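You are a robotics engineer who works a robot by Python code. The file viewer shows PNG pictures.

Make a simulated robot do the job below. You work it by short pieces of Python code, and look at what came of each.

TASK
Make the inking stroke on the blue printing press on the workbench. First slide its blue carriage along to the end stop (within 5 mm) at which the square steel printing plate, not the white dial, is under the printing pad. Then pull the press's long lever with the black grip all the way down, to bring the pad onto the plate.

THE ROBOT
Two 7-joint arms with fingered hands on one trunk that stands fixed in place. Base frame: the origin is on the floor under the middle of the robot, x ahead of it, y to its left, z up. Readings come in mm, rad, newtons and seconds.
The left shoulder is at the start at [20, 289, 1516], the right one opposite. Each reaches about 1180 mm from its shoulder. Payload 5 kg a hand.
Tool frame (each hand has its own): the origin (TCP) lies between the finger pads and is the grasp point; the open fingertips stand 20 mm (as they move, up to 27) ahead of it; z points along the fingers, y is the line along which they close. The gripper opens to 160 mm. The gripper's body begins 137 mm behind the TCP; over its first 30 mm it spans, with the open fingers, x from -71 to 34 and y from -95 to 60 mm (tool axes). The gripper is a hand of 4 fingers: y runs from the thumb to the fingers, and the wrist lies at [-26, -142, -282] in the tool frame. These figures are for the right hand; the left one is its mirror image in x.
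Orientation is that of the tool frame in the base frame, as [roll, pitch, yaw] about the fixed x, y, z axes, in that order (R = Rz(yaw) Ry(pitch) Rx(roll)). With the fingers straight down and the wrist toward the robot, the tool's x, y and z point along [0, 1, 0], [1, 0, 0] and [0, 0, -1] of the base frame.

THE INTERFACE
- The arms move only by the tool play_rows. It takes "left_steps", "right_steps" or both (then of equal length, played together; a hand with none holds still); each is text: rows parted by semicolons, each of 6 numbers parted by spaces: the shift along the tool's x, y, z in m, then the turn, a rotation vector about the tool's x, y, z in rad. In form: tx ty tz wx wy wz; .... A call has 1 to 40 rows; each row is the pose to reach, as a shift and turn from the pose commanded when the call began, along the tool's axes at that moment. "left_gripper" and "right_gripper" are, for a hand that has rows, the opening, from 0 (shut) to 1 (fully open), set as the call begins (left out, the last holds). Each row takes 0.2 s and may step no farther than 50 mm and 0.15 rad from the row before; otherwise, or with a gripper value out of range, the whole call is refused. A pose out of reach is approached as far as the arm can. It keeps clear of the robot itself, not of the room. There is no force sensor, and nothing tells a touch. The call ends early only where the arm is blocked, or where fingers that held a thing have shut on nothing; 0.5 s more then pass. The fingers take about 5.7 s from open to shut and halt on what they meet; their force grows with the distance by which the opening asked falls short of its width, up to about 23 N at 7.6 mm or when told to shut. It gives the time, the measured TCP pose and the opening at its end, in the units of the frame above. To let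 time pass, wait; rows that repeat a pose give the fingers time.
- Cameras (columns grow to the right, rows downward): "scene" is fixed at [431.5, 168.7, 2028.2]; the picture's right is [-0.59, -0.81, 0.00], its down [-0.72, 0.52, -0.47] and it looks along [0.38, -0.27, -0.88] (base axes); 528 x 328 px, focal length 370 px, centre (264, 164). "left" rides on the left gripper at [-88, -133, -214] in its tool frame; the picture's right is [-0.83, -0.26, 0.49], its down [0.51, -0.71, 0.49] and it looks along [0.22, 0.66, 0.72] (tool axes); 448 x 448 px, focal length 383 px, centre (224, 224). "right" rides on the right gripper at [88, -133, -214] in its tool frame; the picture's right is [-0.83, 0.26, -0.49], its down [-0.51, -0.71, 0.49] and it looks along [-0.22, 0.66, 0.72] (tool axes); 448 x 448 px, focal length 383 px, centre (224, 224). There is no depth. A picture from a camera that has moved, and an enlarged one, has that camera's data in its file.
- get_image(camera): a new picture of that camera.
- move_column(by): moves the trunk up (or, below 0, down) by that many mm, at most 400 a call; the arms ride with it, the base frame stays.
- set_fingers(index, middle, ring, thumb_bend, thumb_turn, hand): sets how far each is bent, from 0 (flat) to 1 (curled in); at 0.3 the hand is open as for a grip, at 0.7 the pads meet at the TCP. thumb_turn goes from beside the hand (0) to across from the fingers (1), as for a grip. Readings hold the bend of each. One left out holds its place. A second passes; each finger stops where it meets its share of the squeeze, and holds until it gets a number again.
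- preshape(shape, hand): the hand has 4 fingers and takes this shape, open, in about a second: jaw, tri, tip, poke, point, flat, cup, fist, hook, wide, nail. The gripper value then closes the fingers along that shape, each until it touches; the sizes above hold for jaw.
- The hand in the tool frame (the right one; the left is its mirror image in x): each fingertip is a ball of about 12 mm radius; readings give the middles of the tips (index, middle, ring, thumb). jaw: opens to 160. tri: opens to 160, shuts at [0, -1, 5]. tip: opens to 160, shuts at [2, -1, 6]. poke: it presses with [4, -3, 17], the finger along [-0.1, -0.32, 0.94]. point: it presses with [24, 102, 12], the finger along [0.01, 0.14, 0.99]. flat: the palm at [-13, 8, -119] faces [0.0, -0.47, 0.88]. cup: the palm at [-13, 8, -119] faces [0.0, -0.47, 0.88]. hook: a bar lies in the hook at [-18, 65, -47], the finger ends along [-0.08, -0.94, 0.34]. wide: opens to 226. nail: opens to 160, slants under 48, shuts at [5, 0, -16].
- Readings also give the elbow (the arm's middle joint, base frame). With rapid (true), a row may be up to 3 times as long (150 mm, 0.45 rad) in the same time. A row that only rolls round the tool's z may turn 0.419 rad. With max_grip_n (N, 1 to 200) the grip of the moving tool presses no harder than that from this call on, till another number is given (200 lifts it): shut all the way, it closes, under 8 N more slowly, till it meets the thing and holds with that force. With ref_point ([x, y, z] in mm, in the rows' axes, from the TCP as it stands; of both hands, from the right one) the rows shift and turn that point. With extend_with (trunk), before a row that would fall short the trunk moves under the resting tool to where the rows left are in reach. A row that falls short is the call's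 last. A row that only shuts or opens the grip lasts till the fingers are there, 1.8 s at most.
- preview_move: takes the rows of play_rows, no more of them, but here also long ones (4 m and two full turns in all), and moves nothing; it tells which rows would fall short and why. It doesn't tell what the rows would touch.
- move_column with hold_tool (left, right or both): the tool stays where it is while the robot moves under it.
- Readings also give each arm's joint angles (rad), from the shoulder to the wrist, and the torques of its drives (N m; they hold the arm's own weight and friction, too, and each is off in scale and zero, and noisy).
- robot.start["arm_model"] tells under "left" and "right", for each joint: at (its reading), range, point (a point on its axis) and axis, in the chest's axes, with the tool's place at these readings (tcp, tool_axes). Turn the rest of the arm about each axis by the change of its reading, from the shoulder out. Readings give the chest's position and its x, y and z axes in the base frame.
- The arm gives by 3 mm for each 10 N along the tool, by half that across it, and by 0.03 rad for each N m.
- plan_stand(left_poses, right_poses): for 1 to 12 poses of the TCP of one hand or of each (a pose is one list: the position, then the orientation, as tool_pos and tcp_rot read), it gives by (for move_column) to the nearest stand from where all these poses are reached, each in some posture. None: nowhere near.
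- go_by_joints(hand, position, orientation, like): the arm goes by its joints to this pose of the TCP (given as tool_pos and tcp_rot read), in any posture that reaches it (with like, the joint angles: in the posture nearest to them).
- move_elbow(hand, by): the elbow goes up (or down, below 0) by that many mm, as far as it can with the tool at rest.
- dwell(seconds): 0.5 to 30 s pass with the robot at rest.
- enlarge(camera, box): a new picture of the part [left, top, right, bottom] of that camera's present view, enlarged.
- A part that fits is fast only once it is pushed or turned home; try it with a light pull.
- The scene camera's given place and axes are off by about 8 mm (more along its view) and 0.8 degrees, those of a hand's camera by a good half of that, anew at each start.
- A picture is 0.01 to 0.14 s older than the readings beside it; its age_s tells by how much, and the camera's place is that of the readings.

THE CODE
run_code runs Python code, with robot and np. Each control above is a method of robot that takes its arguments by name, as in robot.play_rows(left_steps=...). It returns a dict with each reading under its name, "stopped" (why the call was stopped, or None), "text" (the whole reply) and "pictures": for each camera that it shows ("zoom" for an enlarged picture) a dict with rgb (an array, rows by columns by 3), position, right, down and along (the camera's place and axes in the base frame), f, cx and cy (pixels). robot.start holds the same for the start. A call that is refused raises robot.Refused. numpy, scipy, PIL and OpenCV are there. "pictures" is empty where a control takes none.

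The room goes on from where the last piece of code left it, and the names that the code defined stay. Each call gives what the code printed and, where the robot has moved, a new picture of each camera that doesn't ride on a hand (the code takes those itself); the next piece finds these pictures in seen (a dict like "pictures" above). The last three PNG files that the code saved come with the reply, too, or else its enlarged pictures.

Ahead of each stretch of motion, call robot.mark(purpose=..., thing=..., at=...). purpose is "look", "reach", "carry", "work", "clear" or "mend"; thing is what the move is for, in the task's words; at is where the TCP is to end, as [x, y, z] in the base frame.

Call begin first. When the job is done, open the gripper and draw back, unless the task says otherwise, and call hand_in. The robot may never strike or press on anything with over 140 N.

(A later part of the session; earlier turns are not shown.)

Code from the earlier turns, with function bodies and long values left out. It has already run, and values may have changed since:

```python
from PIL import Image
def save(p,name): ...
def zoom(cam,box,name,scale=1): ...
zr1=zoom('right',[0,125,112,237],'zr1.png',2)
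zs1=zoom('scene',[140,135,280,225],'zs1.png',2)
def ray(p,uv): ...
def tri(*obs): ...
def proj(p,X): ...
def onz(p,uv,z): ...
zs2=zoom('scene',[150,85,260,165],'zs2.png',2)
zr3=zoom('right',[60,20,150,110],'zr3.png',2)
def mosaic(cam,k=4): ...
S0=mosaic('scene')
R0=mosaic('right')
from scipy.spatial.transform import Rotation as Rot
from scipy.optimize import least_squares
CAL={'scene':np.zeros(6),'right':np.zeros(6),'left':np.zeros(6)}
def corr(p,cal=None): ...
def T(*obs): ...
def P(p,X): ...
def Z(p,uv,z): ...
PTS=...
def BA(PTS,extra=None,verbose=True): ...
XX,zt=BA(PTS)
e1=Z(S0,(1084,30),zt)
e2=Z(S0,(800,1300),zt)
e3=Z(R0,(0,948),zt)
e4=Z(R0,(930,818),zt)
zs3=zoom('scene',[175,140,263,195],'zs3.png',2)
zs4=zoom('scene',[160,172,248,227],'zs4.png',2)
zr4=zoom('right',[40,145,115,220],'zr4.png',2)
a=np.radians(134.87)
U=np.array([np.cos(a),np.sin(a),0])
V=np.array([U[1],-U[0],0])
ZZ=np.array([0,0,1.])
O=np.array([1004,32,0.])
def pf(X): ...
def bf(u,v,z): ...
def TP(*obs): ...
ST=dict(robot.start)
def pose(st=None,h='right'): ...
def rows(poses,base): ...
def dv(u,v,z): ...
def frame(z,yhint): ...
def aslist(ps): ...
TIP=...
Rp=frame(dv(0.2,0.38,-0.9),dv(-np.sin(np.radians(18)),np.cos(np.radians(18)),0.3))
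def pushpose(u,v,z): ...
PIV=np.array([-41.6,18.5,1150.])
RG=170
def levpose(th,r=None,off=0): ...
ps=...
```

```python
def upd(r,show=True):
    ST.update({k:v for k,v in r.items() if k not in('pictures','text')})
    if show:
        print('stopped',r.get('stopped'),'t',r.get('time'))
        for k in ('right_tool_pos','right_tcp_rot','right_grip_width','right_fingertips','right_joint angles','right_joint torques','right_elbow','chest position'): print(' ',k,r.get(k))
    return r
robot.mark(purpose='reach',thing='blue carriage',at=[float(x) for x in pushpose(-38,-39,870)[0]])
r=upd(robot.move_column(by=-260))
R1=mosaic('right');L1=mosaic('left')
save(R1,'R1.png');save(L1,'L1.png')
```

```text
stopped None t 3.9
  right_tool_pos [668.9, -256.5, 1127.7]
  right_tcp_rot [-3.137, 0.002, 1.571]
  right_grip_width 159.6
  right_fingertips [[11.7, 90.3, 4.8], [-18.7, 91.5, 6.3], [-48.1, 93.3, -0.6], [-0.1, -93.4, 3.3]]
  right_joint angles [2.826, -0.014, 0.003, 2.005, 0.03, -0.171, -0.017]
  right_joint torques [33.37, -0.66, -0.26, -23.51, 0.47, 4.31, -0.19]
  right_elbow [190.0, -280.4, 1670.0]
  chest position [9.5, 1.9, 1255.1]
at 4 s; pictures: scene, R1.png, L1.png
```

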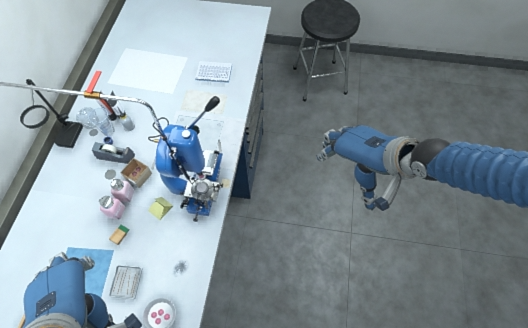

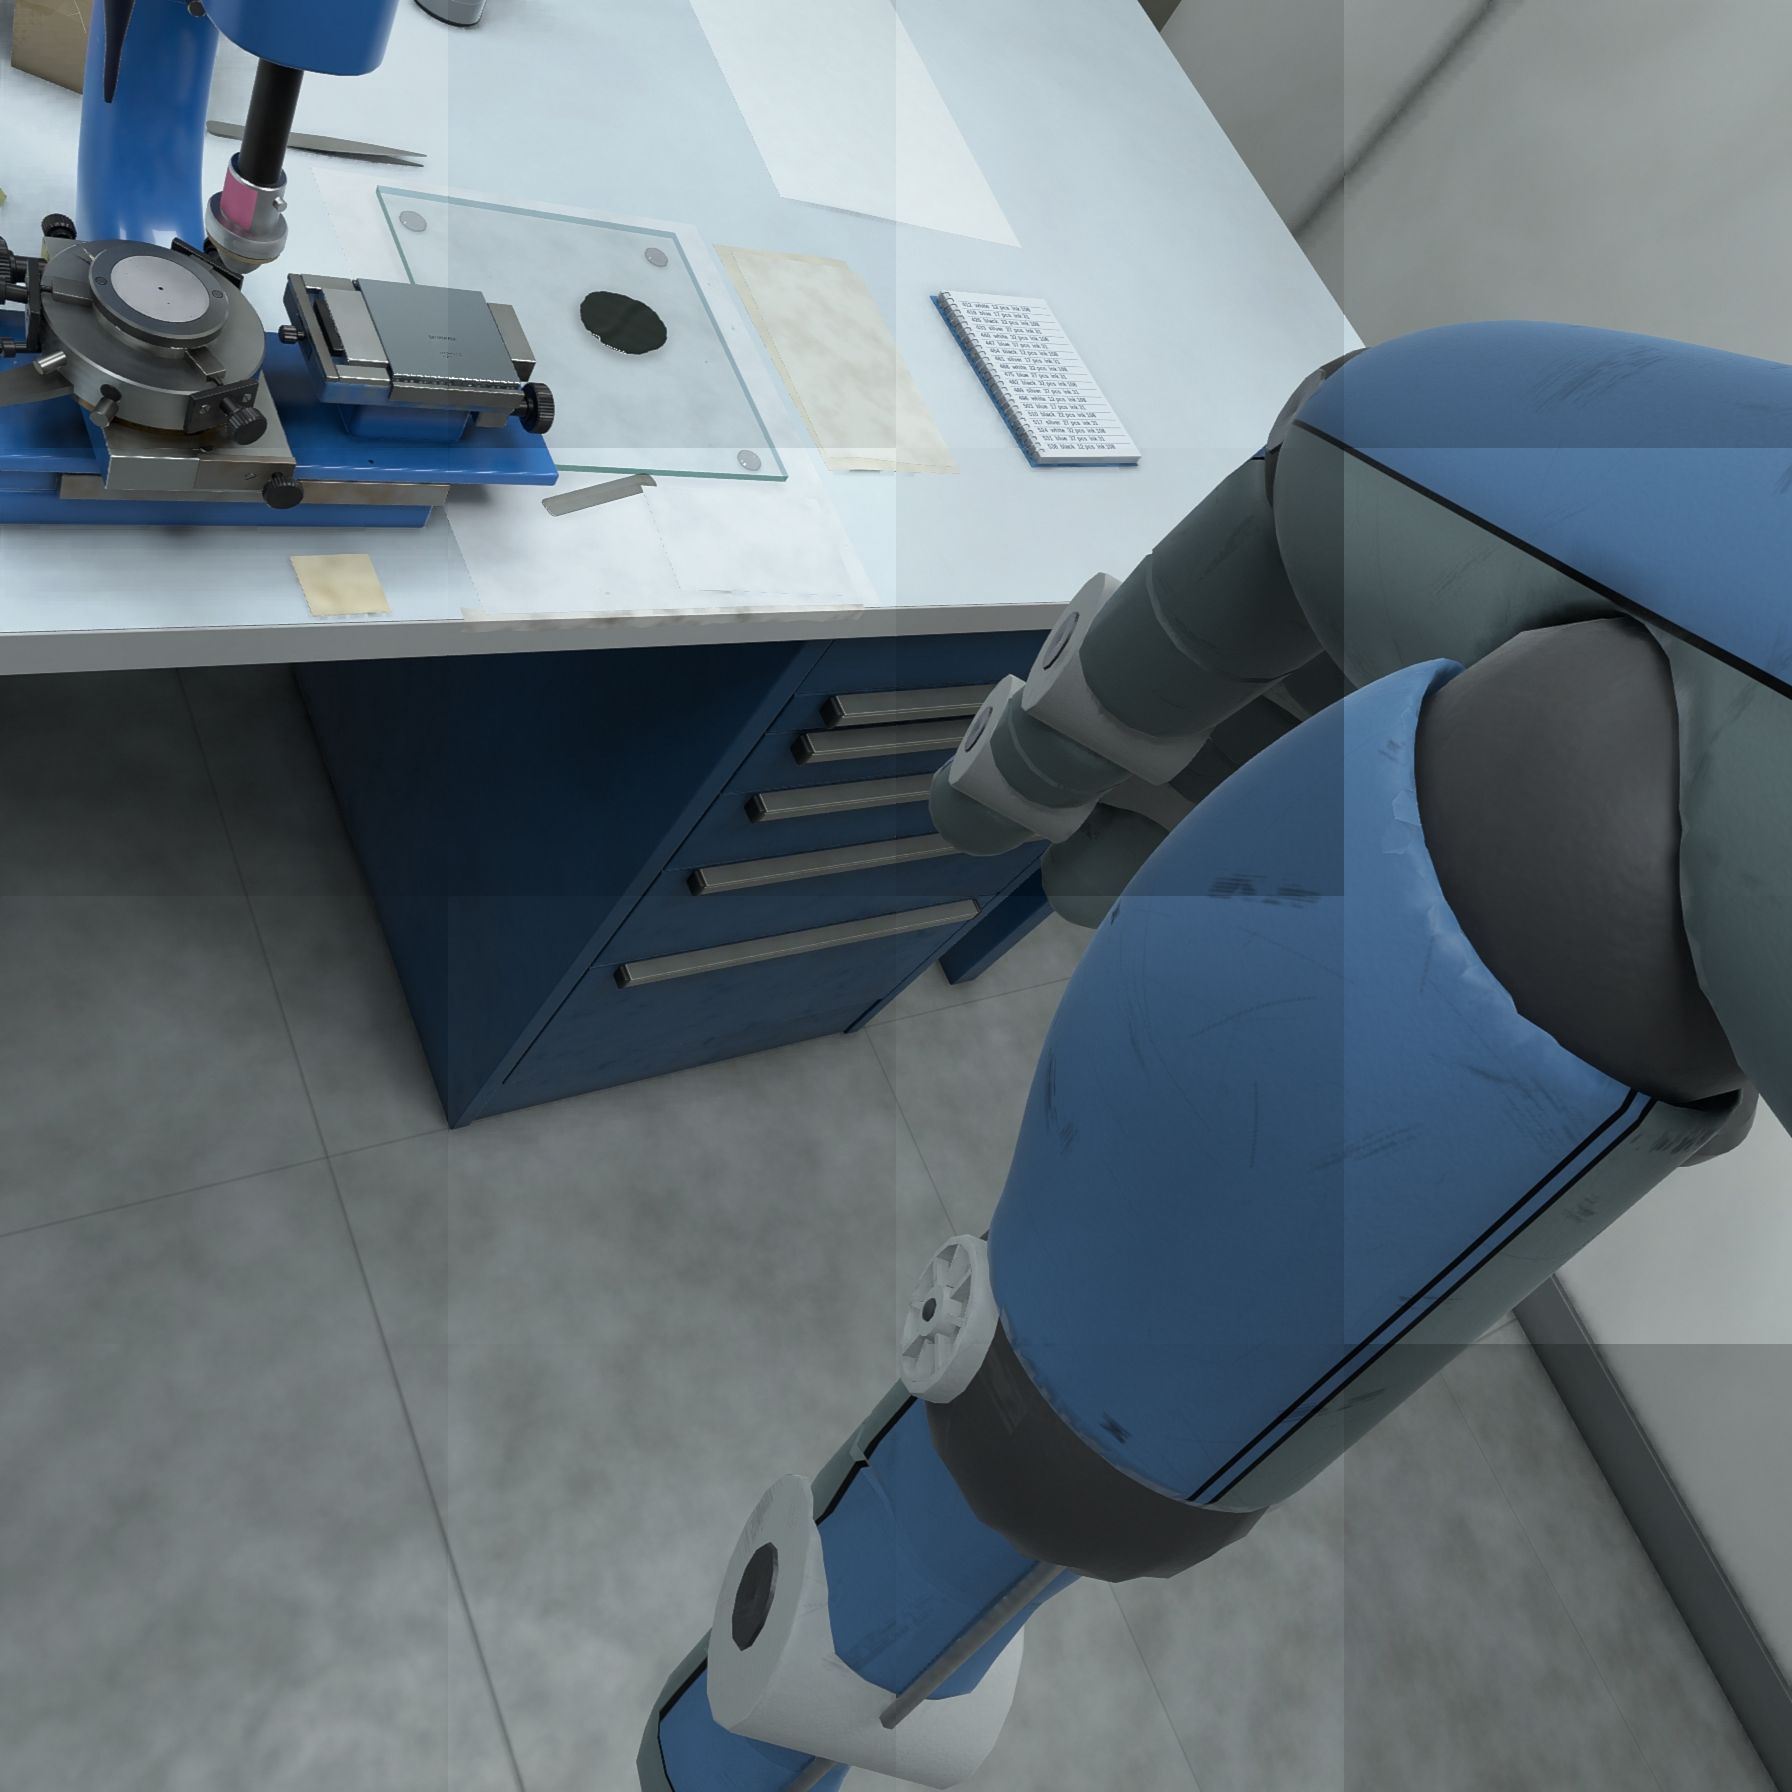

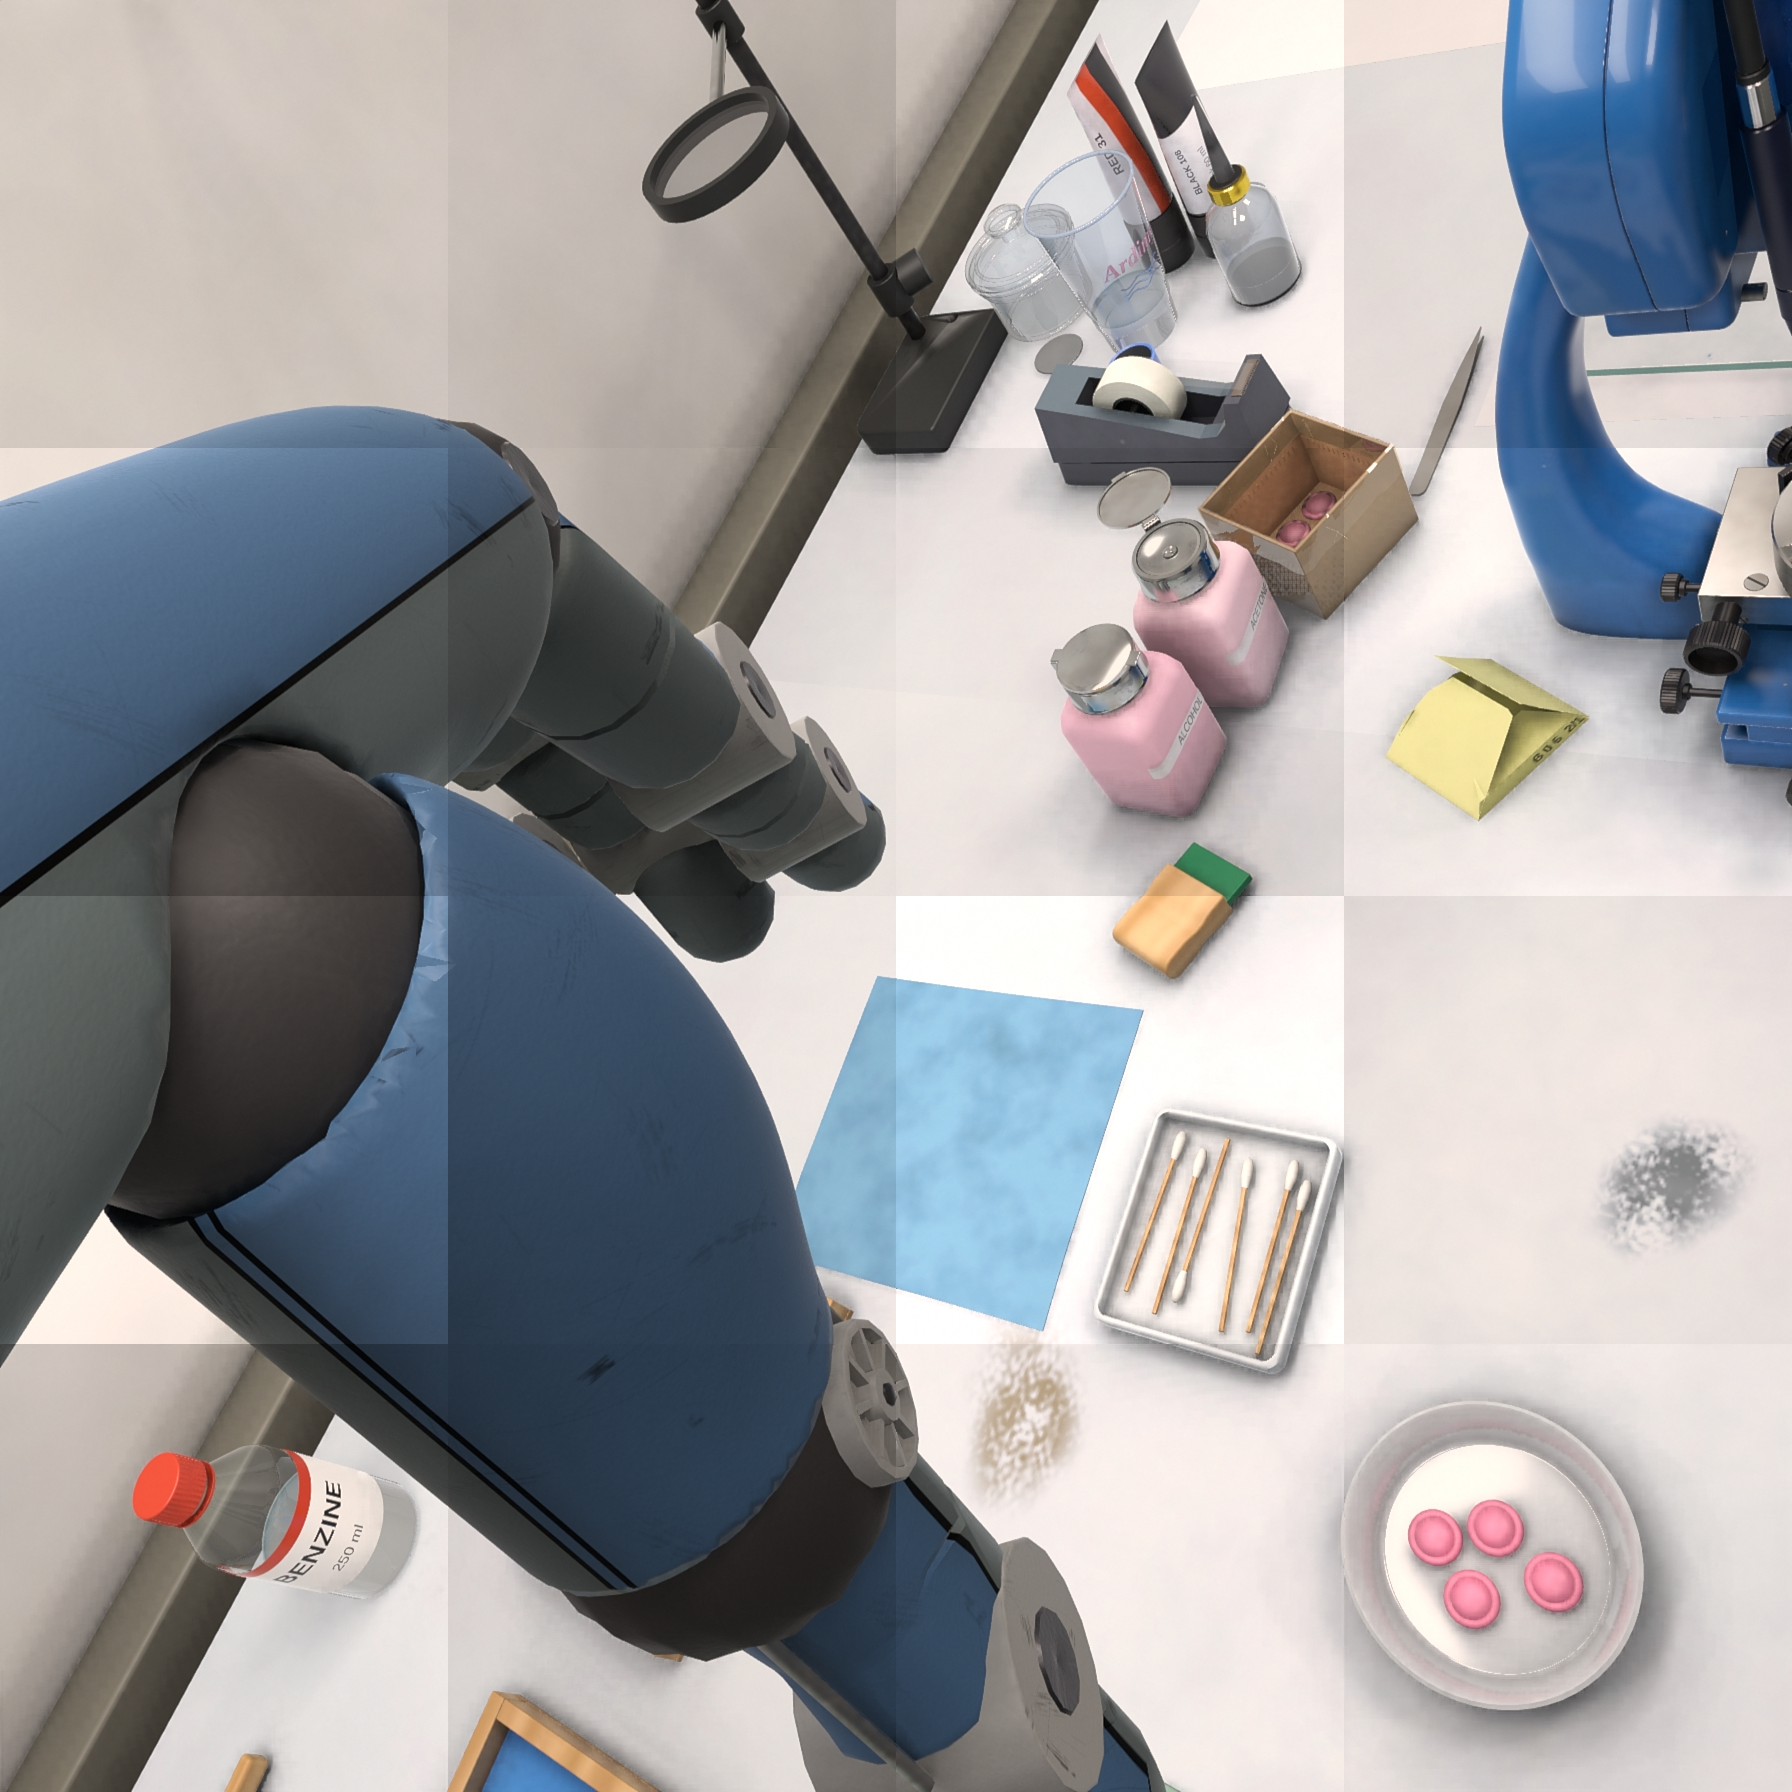

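```python
def add(p,d):
    for n,uv in d.items():
        if n not in PTS: PTS[n]=('',[])
        PTS[n][1].append((p,uv))
add(R1,{'pC':(1022,247),'pD':(780,196),'t1':(368,554),'t2':(390,612),'t3':(311,615),'gf1':(656,257),'gf2':(749,460),'g1':(676,233),'g2':(787,476),'g0':(377,186),'n1':(1045,299),'n2':(1140,457),'cab':(452,1129),'tile':(327,1157),'dial':(160.5,288.5),'b1':(846,261),'b2':(960,473),'b3':(829,470),'b4':(713,245)})
add(L1,{'c1':(878,976),'c2':(1143,1010),'c3':(1043,1331),'bt':(1167,20),'bt2':(1135,79),'rt':(1099,35),'rt2':(1068,90),'k1':(1435,1537),'k3':(1553,1582),'env':(1479,821),'env2':(1589,717),'box':(1199,511),'box2':(1289,409),'disc':(1059,354)})
XX,zt=BA(PTS)
zr5=zoom('right',[0,35,112,147],'zr5.png',2);zr5['cam']='right'
zr6=zoom('right',[45,62,120,137],'zr6.png',2);zr6['cam']='right'
p,Rm=pose()
for t in ST['right_fingertips']: print(P(R1,p+Rm@t),proj(R1,p+Rm@t))
```

```text
cost 37.867706241823655 zt 795.811536974628 2.759404871710384
scene [-7.7 -2.1 -2.4] [ 0.57 -0.59  0.41]
right [ 0.2  4.3 -3.8] [-0.25 -0.23 -0.32]
left [-2.2 -3.5 -2. ] [-0.29  0.01  0.04]
pA [1710.3  106.7  795.9] [4.5 4.7 2.8] [[-0.0, -0.5], [0.1, 0.5]]
pB [1850.8  -49.1  795.6] [5.  5.2 2.8] [[-0.4, -0.2], [-0.8, -0.8], [1.3, -0.5]]
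pC [1628.8 -248.1  796. ] [4.4 4.5 2.8] [[0.2, -0.3], [0.0, 0.5], [-0.5, -0.0], [-0.1, 0.1]]
pD [1488.1  -91.   795.9] [4.1 4.1 2.8] [[-1.3, 0.5], [-0.0, 1.0], [0.6, -0.3]]
c1 [1120.7  522.   795.9] [3.6 3.2 2.8] [[0.3, -0.6], [-0.3, 0.1], [0.0, 0.3]]
c2 [1018.2  399.6  795.8] [3.3 2.9 2.8] [[-0.1, 0.3], [-0.0, -0.3], [0.1, 0.1]]
c3 [896.4 501.6 795.9] [3.3 2.8 2.8] [[-0.1, -0.4], [-0.6, 0.4], [0.5, -0.1]]
c4 [998.5 621.1 795.8] [3.6 3.  2.8] [[-0.2, -0.4], [0.2, 0.3]]
t1 [1026.3  -43.2  795.8] [3.2 2.9 2.8] [[0.0, -0.2], [0.4, -0.6], [-0.3, 0.1]]
t2 [1004.   -66.3  795.8] [3.1 2.9 2.8] [[0.4, 0.3], [-0.1, 0.6], [-0.0, -0.4]]
t3 [978.7 -42.2 796. ] [3.1 2.8 2.8] [[-0.0, 0.5], [-1.0, 0.1], [0.2, 0.1]]
gf1 [1348.8  -56.   796.2] [4.2 3.7 3.4] [[-0.4, 0.4], [0.2, 0.4], [0.2, -0.3]]
gf2 [1237.  -163.5  797.1] [4.1 3.4 3.5] [[-0.2, 0.2], [0.1, 0.2], [0.1, -0.1]]
g1 [1370.7  -57.   802.8] [4.2 3.7 3.3] [[0.2, -0.8], [0.1, 0.2], [-0.6, -0.1]]
g2 [1234.1 -185.7  804.7] [4.1 3.4 3.5] [[-0.0, -0.1], [-0.1, 0.1], [0.0, -0.0]]
g0 [1246.1   72.5  802.4] [3.6 3.4 3. ] [[-0.1, -0.2], [-0.2, 0.3], [0.1, -0.1]]
b1 [1470.3 -147.9  795.7] [4.1 4.  2.8] [[0.4, 0.2], [0.5, 0.2], [-0.4, -0.5]]
b2 [1344.6 -275.5  796. ] [3.9 3.7 2.8] [[-0.8, 0.5], [1.3, 0.1], [-0.6, 0.3]]
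b3 [1273.3 -204.8  795.7] [3.7 3.5 2.8] [[-0.3, 0.4], [0.1, 0.6], [0.2, -0.5]]
b4 [1395.6  -77.1  795.6] [3.9 3.8 2.8] [[0.6, -0.9], [-1.5, 0.2], [0.5, -0.4]]
n1 [1571.6 -278.   803.8] [5.1 4.4 3.5] [[0.2, -0.6], [-0.1, 0.4], [-0.3, -0.2]]
n2 [1473.5 -384.3  803.3] [5.1 4.2 3.7] [[-0.3, 0.7], [0.5, -0.0], [0.1, -0.0]]
disc [1504.6  260.4  795.8] [4.1 4.1 2.8] [[0.0, -0.4], [0.4, 0.4], [-0.3, -0.1]]
cab [1193.4 -247.8   -2. ] [4.2 3.5 3.2] [[2.3, 0.1], [-0.4, 0.6], [0.0, -2.2]]
tile [1112.6 -165.    -1.7] [4.  3.3 3.1] [[1.7, -0.1], [-0.4, 0.5], [-0.1, -1.5]]
bt [1523.   113.8  934. ] [4.  4.1 3. ] [[0.3, 0.5], [0.3, 0.3], [0.1, 0.2], [-0.7, -0.4]]
bt2 [1485.   150.2  935.3] [4. 4. 3.] [[-0.0, -0.3], [0.4, -0.6], [-0.1, 0.6]]
rt [1546.1  148.2  939.4] [4.  4.2 3. ] [[0.3, -0.4], [-0.4, 0.6], [-0.2, 0.2], [-0.4, -0.4]]
rt2 [1503.9  183.7  944.2] [4.1 4.1 3. ] [[0.7, -0.8], [0.5, 0.8], [-0.0, 0.2]]
noz [1439.1  131.1  933.8] [4.  3.9 3.2] [[-0.8, 0.6], [0.2, 0.1], [0.4, -0.3]]
tw [1294.5   68.4  800.5] [3.9 3.6 3.4] [[-0.1, 0.1], [-0.0, -0.1]]
dial [990.1  50.  900.8] [3.2 2.8 3.1] [[0.1, 0.2], [-0.1, 0.1], [0.0, -0.1]]
topk [1006.7   32.7 1196.7] [3.3 2.9 3.2] [[-0.2, 0.1], [-0.0, -0.3]]
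lend [ 973.4  -62.4 1307.9] [3.4 2.8 3.1] [[-0.1, 0.1], [0.0, -0.3]]
k1 [752.7 385.  807.3] [3.7 2.8 8.8] [[0.2, -0.1], [-0.3, 0.5], [0.1, -0.4]]
k3 [724.9 355.6 805.4] [3.5 2.7 9. ] [[-0.2, 0.3], [-0.3, 0.1], [0.3, -0.2]]
env [1022.8  221.9  789. ] [4.1 2.9 5.2] [[-0.0, 0.7], [-1.4, -0.2], [1.0, -0.2]]
env2 [1038.2  158.   796.4] [3.9 3.  4.7] [[0.5, -0.3], [0.3, 0.4], [-0.5, -0.2]]
box [1238.7  250.1  849.1] [4.3 3.4 4.1] [[-0.5, -0.2], [-0.4, 0.6], [0.7, -0.3]]
box2 [1260.3  183.7  855.4] [4.4 3.5 4.1] [[-0.9, 1.1], [-0.9, -0.9], [1.5, 0.1]]
lamp [1583.5  331.9 1082.1] [7.9 4.4 5.5] [[-0.4, 0.0], [0.5, -0.0]]
vh [1196.6  136.6 1339.5] [4.5 3.3 3.5] [[1.7, 0.3], [-1.0, -0.2]]
zr5.png (896, 896) 3061.2 1792.0 1512.0
zr6.png (896, 896) 4571.2 2138.4 1935.4
[971.842666   809.88750685] [966.96150547 835.64703352]
[1083.9409813   882.79561229] [1080.64692134  908.21455495]
[1211.26598355  930.27685942] [1209.53285387  955.32032694]
[ 731.86988362 1764.3199319 ] [ 728.52685696 1823.23739962]
at 4 s; pictures: zr5.png, zr6.png
```

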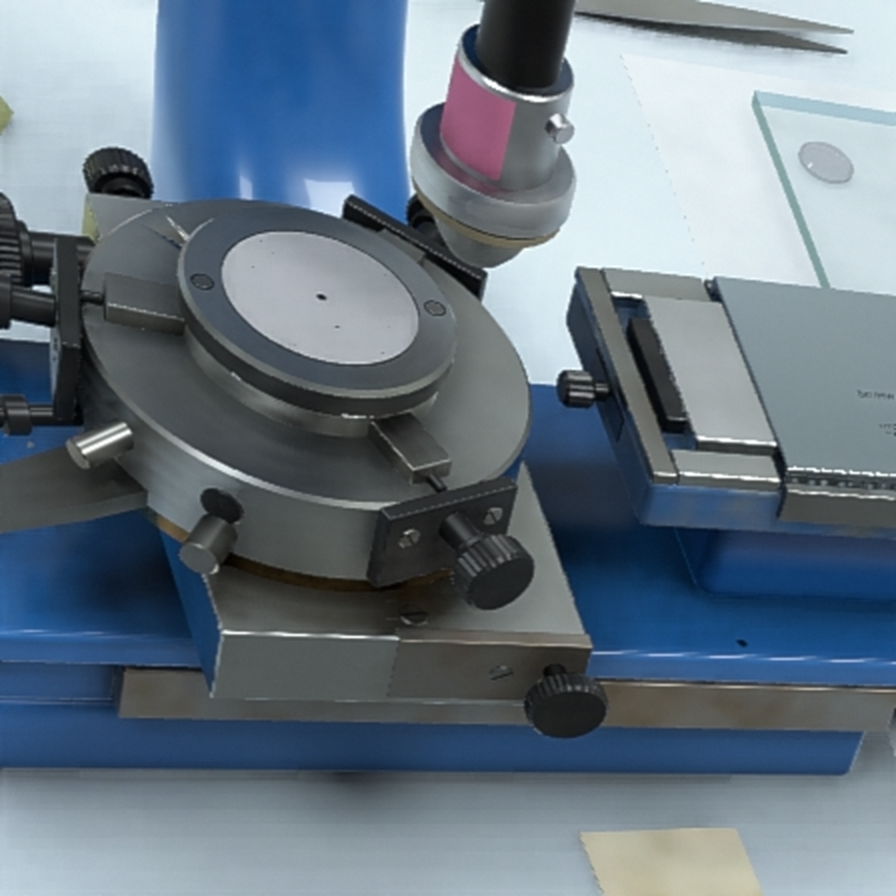

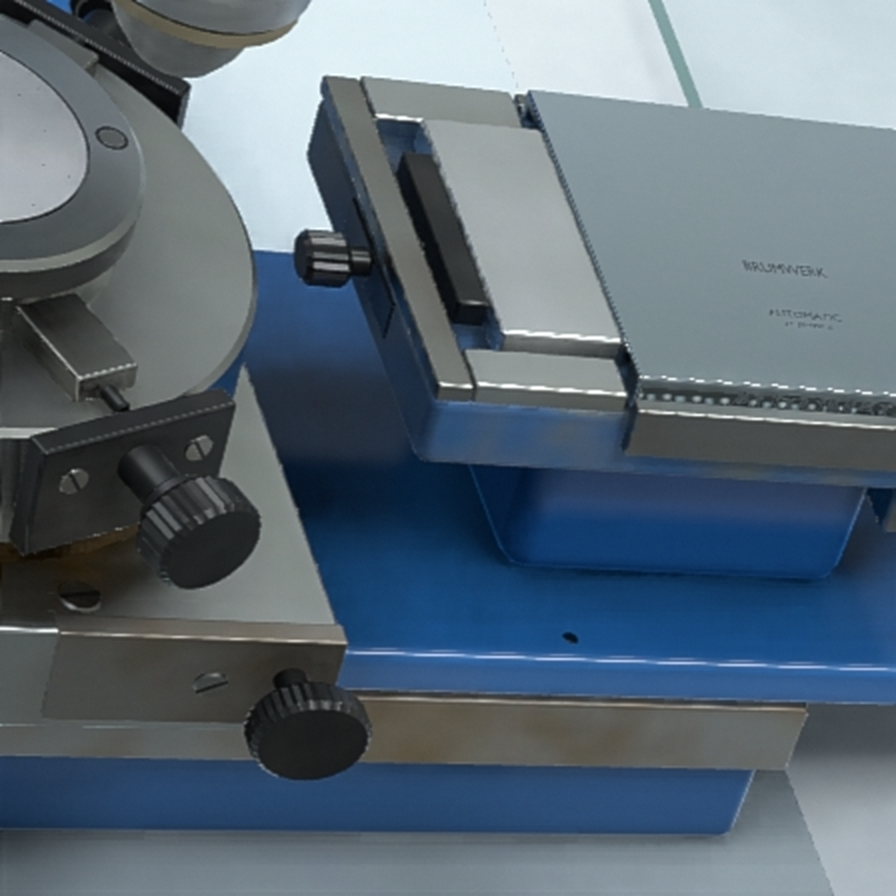

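```python
from scipy.spatial.transform import Slerp
from math import comb
def ease(n,ramp=0.3):
    t=(np.arange(n)+0.5)/n
    v=np.minimum(1,np.minimum(t,1-t)/ramp);v=np.sin(v*np.pi/2)
    return np.cumsum(v)/v.sum()
def bez(ctrl,Ra,Rb,n,rs=(0,1)):
    ctrl=np.array(ctrl);k=len(ctrl)-1;tt=np.linspace(0,1,400)
    C=sum(comb(k,i)*((1-tt)**(k-i)*tt**i)[:,None]*ctrl[i] for i in range(k+1))
    s=np.r_[0,np.cumsum(np.linalg.norm(np.diff(C,axis=0),axis=1))];s/=s[-1]
    sl=Slerp([0,1],Rot.from_matrix([Ra,Rb]));out=[]
    for e in ease(n):
        out.append((np.array([np.interp(e,s,C[:,j]) for j in range(3)]),sl(float(np.clip((e-rs[0])/(rs[1]-rs[0]),0,1))).as_matrix()))
    return out
def steps(ps,base):
    a=[base]+ps
    return max(np.linalg.norm(a[i+1][0]-a[i][0]) for i in range(len(ps))),max(Rot.from_matrix(a[i][1].T@a[i+1][1]).magnitude() for i in range(len(ps)))
CMD=pose()
def play(ps,show=True,**kw):
    global CMD
    print('max step',steps(ps,CMD))
    r=robot.play_rows(right_steps=rows(ps,CMD),**kw)
    upd(r,show);CMD=ps[-1]
    p,Rm=pose()
    print(' err (press frame)',(pf(p)-pf(CMD[0])).round(1),'rot',Rot.from_matrix(CMD[1].T@Rm).as_rotvec().round(4))
    print(' tips',[pf(p+Rm@t).tolist() for t in ST['right_fingertips']])
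    if r['stopped']: print(r['text'])
    return r
goal=pushpose(-44,-72,915)
ps=bez([CMD[0],goal[0]+dv(0,-0.75,0.66)*130,goal[0]],CMD[1],Rp,13,rs=(0,0.9))
print(steps(ps,CMD))
for p,Rm in ps: print([pf(p+Rm@TIP[k]).tolist() for k in ('index','ring','thumb')])
print(robot.preview_move(right_steps=rows(ps,CMD))['text'])
```

```text
(np.float64(36.94711726497898), 0.07375557355998988)
[[-24.7, -362.6, 1118.3], [-69.1, -402.4, 1122.9], [95.0, -502.1, 1120.1]]
[[-27.4, -345.2, 1106.9], [-73.0, -383.6, 1110.2], [88.0, -488.3, 1105.6]]
[[-31.1, -319.4, 1090.1], [-78.5, -355.8, 1091.4], [77.6, -467.6, 1083.9]]
[[-34.9, -289.6, 1070.5], [-84.2, -323.4, 1069.6], [65.7, -443.0, 1058.2]]
[[-38.2, -259.8, 1050.8], [-89.3, -290.7, 1047.7], [54.0, -417.7, 1032.0]]
[[-41.0, -230.3, 1031.0], [-93.6, -258.2, 1026.0], [42.8, -392.0, 1005.5]]
[[-43.0, -201.2, 1011.2], [-97.0, -225.9, 1004.4], [32.2, -365.8, 978.8]]
[[-44.3, -172.5, 991.4], [-99.5, -193.9, 982.8], [22.2, -339.3, 951.7]]
[[-44.7, -144.2, 971.5], [-100.8, -162.1, 961.4], [13.2, -312.3, 924.4]]
[[-44.0, -116.7, 951.7], [-100.8, -131.0, 940.2], [5.4, -285.2, 897.2]]
[[-43.3, -93.3, 933.7], [-100.6, -105.5, 921.4], [0.9, -261.8, 874.6]]
[[-44.0, -77.6, 919.9], [-101.2, -89.7, 907.6], [0.3, -246.0, 860.8]]
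[[-44.0, -72.0, 915.0], [-101.2, -84.1, 902.7], [0.3, -240.4, 855.9]]
every row is in reach
right fingertips at the last pose, as now bent (base frame): [[984.0, -50.0, 918.0], [1000.0, -74.0, 908.0], [1015.0, -99.0, 906.0], [833.0, -138.0, 858.0]]
at 4 s; pictures: scene
```

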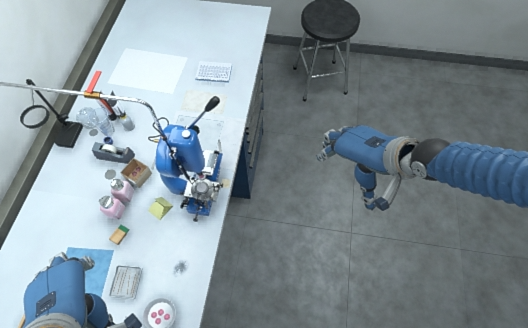

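```python
robot.mark(purpose='reach',thing='blue carriage',at=[float(x) for x in pushpose(-38,-37,860)[0]])
play(ps)
R2=mosaic('right');save(R2,'R2.png')
```

```text
max step (np.float64(36.94711726497898), 0.07375557355998988)
stopped None t 7.7
  right_tool_pos [911.4, -99.8, 889.5]
  right_tcp_rot [2.799, -0.297, 2.131]
  right_grip_width 159.7
  right_fingertips [[11.7, 90.3, 4.8], [-18.7, 91.5, 6.3], [-48.1, 93.3, -0.6], [-0.1, -93.4, 3.3]]
  right_joint angles [1.658, 0.501, 0.99, 1.185, -0.291, -0.164, -0.714]
  right_joint torques [53.1, -0.94, 26.43, -9.22, 0.89, 2.62, -0.29]
  right_elbow [427.4, -479.7, 1271.1]
  chest position [10.2, 0.6, 1256.7]
 err (press frame) [ 0.3 -0.8  1.7] rot [-0.0091 -0.0035  0.0005]
 tips [[-43.7, -73.3, 917.6], [-72.1, -78.1, 907.7], [-101.4, -85.3, 905.9], [0.9, -241.1, 856.5]]
at 8 s; pictures: scene, R2.png
```

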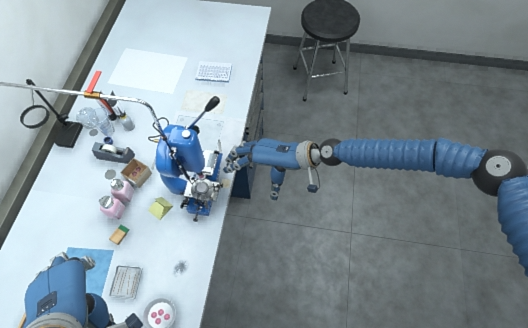

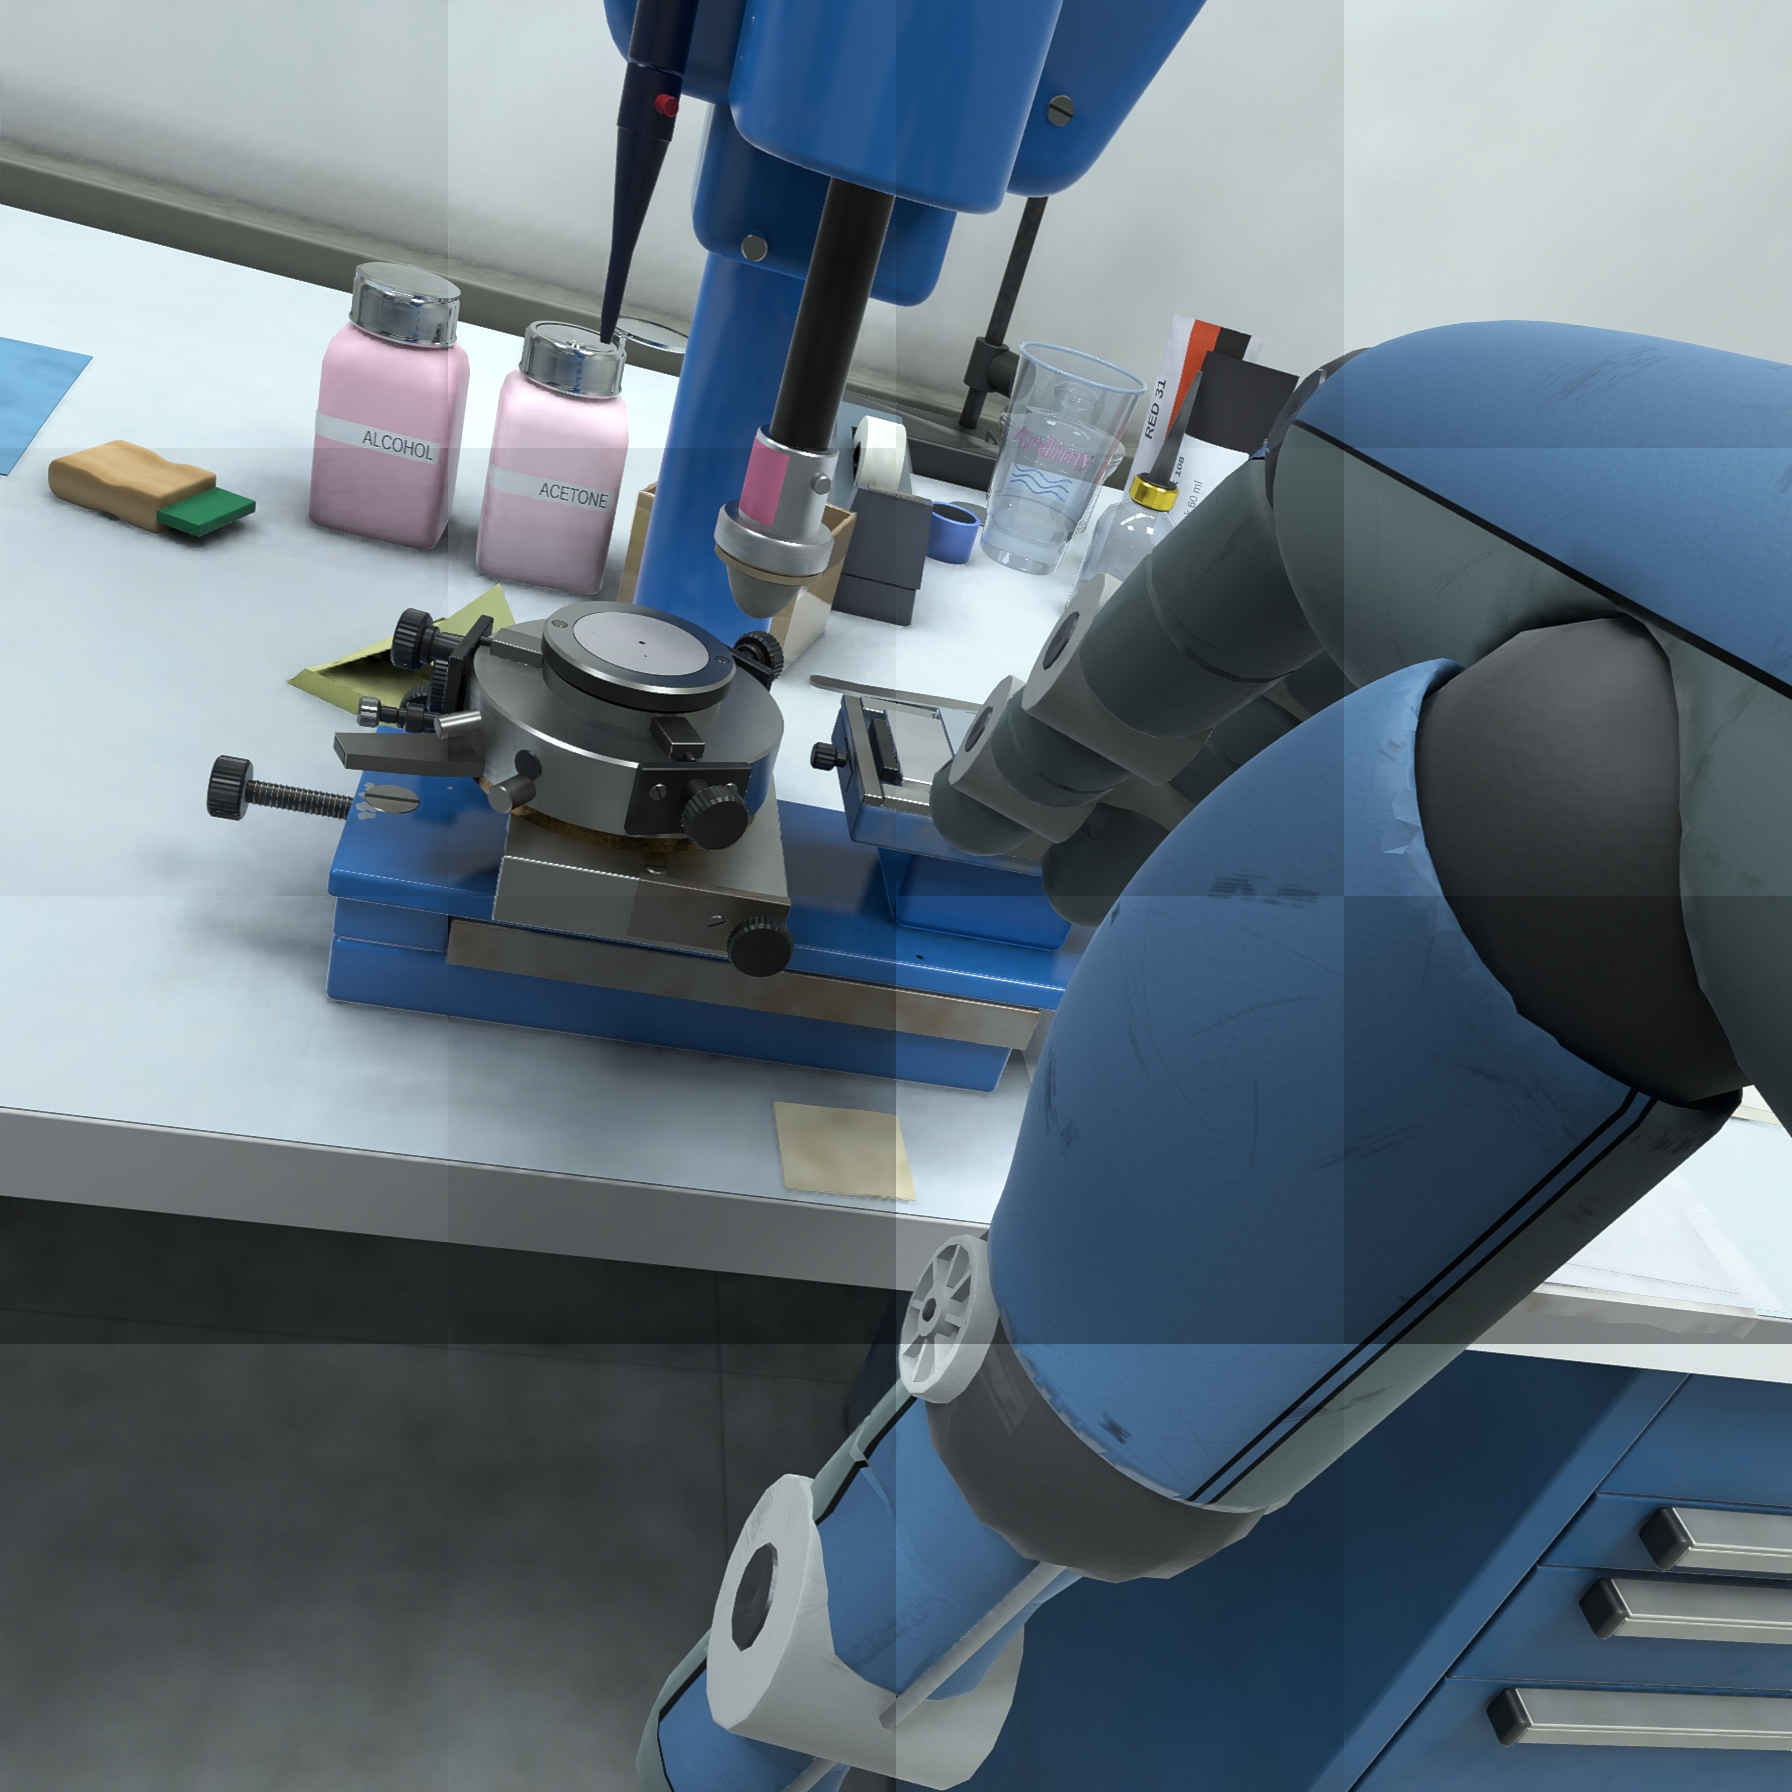

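```python
add(R2,{'c2':(93,357),'t1':(895,1113),'t2':(917,1201),'t3':(785,1189),'dial':(641,643),'rt2':(1175,313),'rt':(1265,338),'bt2':(1207,350),'bt':(1299,376)})
PTS['t4']=('t',[(R2,(773,1101)),(zr5,(580,833)),(zr1,(398,721))])
PTS['speck']=('',[(R2,(920,956.5)),(zr6,(570,637)),(zr4,(300,627)),(zs3,(497,405))])
PTS['xyFL']=('',[(R2,(503,857)),(zr5,(222,632)),(zr1,(101,652))])
PTS['xyFR']=('',[(R2,(790,903)),(zr6,(346,640)),(zr1,(390,627))])
PTS['xyFLb']=('',[(R2,(494,919)),(zr5,(212,696)),(zr1,(97,690))])
PTS['scrL']=('',[(R2,(559,623.5)),(zr5,(203,282)),(zr1,(87,401)),(zs4,(479,249))])
PTS['scrR']=('',[(R2,(721,660)),(zr5,(435,308)),(zr1,(266,394)),(zs4,(516,121))])
PTS['stopscr']=('',[(R2,(391,799)),(zs4,(456,438))])
PTS['frFL']=('',[(R2,(864,803)),(zr6,(437,398)),(zr4,(180,497))])
PTS['frBL']=('',[(R2,(845,695)),(zr6,(324,76)),(zr4,(98,228))])
PTS['frFLb']=('',[(R2,(853,842)),(zr6,(422,460)),(zr4,(168,531))])
PTS['knobL']=('',[(R2,(760,951)),(zr6,(309,739)),(zr1,(371,676))])
PTS['knobU']=('',[(R2,(719,823)),(zr6,(208,543)),(zr1,(314,604))])
PTS['text1']=('',[(zr6,(785,269)),(zr4,(464,350)),(zs3,(405,239))])
PTS['text2']=('',[(zr6,(805,315)),(zr4,(478,389)),(zs3,(435,241))])
PTS['railR']=('',[(R2,(1024,1049)),(zr6,(786,770)),(zr4,(483,690))])
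PTS['railL']=('',[(R2,(447,962)),(zr5,(119,717)),(zr1,(29,684))])
PTS['hscrew']=('',[(R2,(1060,110)),(zr3,(200,692))])
def key(p): return (p['cam'],)+tuple(np.round(p['position'],0)) if p['cam']!='scene' else None
def corr(p,cal=None):
    cal=cal or CAL
    c=cal[p['cam']]+cal.get(key(p),0)
    M=np.stack([p['right'],p['down'],p['along']],1)
    M2=M@Rot.from_rotvec(c[3:]).as_matrix()
    q={k:p[k] for k in ('f','cx','cy')}
    q['position']=p['position']+M@c[:3];q['right'],q['down'],q['along']=M2.T
    return q
from scipy.sparse import lil_matrix
def BA(PTS,show=(),known=()):
    names=list(PTS)
    keys=['scene','right','left']+sorted({key(p) for n in names for p,_ in PTS[n][1] if key(p)})
    sig={'scene':[5,5,8]+[.009]*3,'right':[3,3,4]+[.005]*3,'left':[3,3,4]+[.005]*3}
    SG=np.concatenate([sig.get(k,[.7]*3+[.0015]*3) for k in keys]);nc=len(SG)
    X0=np.array([T(*PTS[n][1])[0] for n in names])
    x0=np.concatenate([CAL.get(k,np.zeros(6)) for k in keys]+[[800],X0.ravel()])
    pics={}
    for i,n in enumerate(names):
        for p,uv in PTS[n][1]:
            e=pics.setdefault(id(p),[p,[],[]]);e[1].append(i);e[2].append(uv)
    ti=[i for i,n in enumerate(names) if PTS[n][0]=='t'];fi=[i for i,n in enumerate(names) if PTS[n][0]=='f']
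    def res(x):
        cal={k:x[6*i:6*i+6] for i,k in enumerate(keys)};X=x[nc+1:].reshape(-1,3)
        out=[x[:nc]/SG,(X[ti,2]-x[nc])/0.5,X[fi,2]/3]
        for p,idx,uv in pics.values():
            out.append(((proj(corr(p,cal),X[idx])-np.array(uv))/p['f']*1500/1.2).ravel())
        for p,Xk,uv,s_ in known: out.append((proj(corr(p,cal),Xk)-uv)/s_)
        return np.concatenate(out)
    s=least_squares(res,x0,x_scale='jac',loss='soft_l1',f_scale=2);x=s.x
    CAL.update({k:x[6*i:6*i+6] for i,k in enumerate(keys)})
    sd=np.sqrt(np.diag(np.linalg.inv(s.jac.T@s.jac)))
    print('cost',s.cost,'zt',x[nc],sd[nc])
    for k in keys: print(k,CAL[k][:3].round(1),np.degrees(CAL[k][3:]).round(2))
    X=x[nc+1:].reshape(-1,3)
    for i,n in enumerate(names):
        e=max(np.linalg.norm(P(p,X[i])-uv)/p['f']*1500 for p,uv in PTS[n][1])
        if n in show or e>3: print(n,pf(X[i]),sd[nc+1+3*i:nc+4+3*i].round(1),'maxerr',round(e,1))
    return dict(zip(names,X)),x[nc]
p,Rm=pose()
KN=[(R2,p+Rm@ST['right_fingertips'][0],(979,805),6),(R2,p+Rm@ST['right_fingertips'][1],(1091,878),6)]
SHOW=['dial','topk','lend','speck','xyFL','xyFR','xyFLb','frFL','frBL','frFLb','knobL','knobU','text1','text2','railR','railL','stopscr']
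XX,zt=BA(PTS,SHOW,KN)
zs5=zoom('scene',[176,138,288,208],'zs5.png',2);zs5['cam']='scene'
from PIL import ImageDraw
im=Image.fromarray(zs5['rgb']);d=ImageDraw.Draw(im)
for t in ST['right_fingertips']:
    X=p+Rm@t;c=P(zs5,X);rr=12*zs5['f']/((X-zs5['position'])@zs5['along']);d.ellipse([c[0]-rr,c[1]-rr,c[0]+rr,c[1]+rr],outline='red')
    print(P(R2,X))
im.save('zs5o.png')
```

```text
cost 445.1530869844953 zt 801.8011500163002 1.6573763784632973
scene [-6.4 -0.1  0.2] [ 0.55 -0.63  0.32]
right [-0.7  5.5 -5.9] [-0.1  -0.3  -0.45]
left [-2.  -1.1 -2.2] [-0.29  0.08 -0.09]
('left', np.float64(606.0), np.float64(309.0), np.float64(1673.0)) [-0.2  0.   0.4] [-0.04  0.01  0.03]
('left', np.float64(607.0), np.float64(310.0), np.float64(1412.0)) [ 0.1 -0.1 -0.5] [ 0.02 -0.   -0.04]
('right', np.float64(536.0), np.float64(-168.0), np.float64(1342.0)) [-0.1  0.  -0.2] [ 0.02 -0.01  0.04]
('right', np.float64(537.0), np.float64(-166.0), np.float64(1602.0)) [-0.3  0.1  0.2] [-0.05 -0.02 -0.03]
('right', np.float64(724.0), np.float64(-173.0), np.float64(1066.0)) [ 0.3  0.1 -0.1] [ 0.02  0.   -0.04]
c2 [253.3 264.7 802.2] [2.3 2.1 1.7] maxerr 133.9
dial [ 27.7  -0.9 905.7] [1.9 1.3 1.4] maxerr 0.9
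topk [   3.3   -0.2 1198.7] [2.5 1.2 2. ] maxerr 0.1
lend [ -40.8  -90.2 1309.2] [2.6 1.1 1.9] maxerr 0.5
speck [-59.9 -23.9 843.4] [2.2 1.4 1.7] maxerr 0.6
xyFL [ 51.3 -49.2 868.6] [1.9 1.3 1.5] maxerr 1.0
xyFR [-15.4 -50.7 870.5] [2.1 1.3 1.6] maxerr 0.5
xyFLb [ 50.9 -49.5 851.3] [1.9 1.4 1.6] maxerr 0.4
stopscr [ 81.5   9.1 842.8] [2.  1.7 1.6] maxerr 1.5
frFL [-33.3 -19.6 883.8] [2.1 1.3 1.5] maxerr 0.5
frBL [-33.   36.8 885.9] [2.1 1.4 1.5] maxerr 1.0
frFLb [-33.8 -19.  871.7] [2.1 1.4 1.6] maxerr 1.2
knobL [ -9.8 -59.9 861.8] [2.1 1.3 1.6] maxerr 0.4
knobU [  6.3 -53.5 890.2] [1.9 1.3 1.5] maxerr 0.3
text1 [-88.    4.6 888.9] [2.5 1.4 2.1] maxerr 0.5
text2 [-88.   -4.4 889.3] [2.5 1.4 2.1] maxerr 0.3
railR [-96.3 -29.4 822.3] [2.5 1.4 2. ] maxerr 0.3
railL [ 60.1 -28.9 821.3] [2.  1.5 1.7] maxerr 0.4
hscrew [ -58.8  101.5 1038.5] [2.1 1.4 1.3] maxerr 54.9
zs5.png (1056, 656) 3466.8 827.8 243.6
[978.79930293 805.86061722]
[1089.91149214  878.54170747]
[1216.29379342  926.02157126]
[ 739.35016523 1744.7853474 ]
at 8 s; pictures: zs5.png, zs5o.png
```

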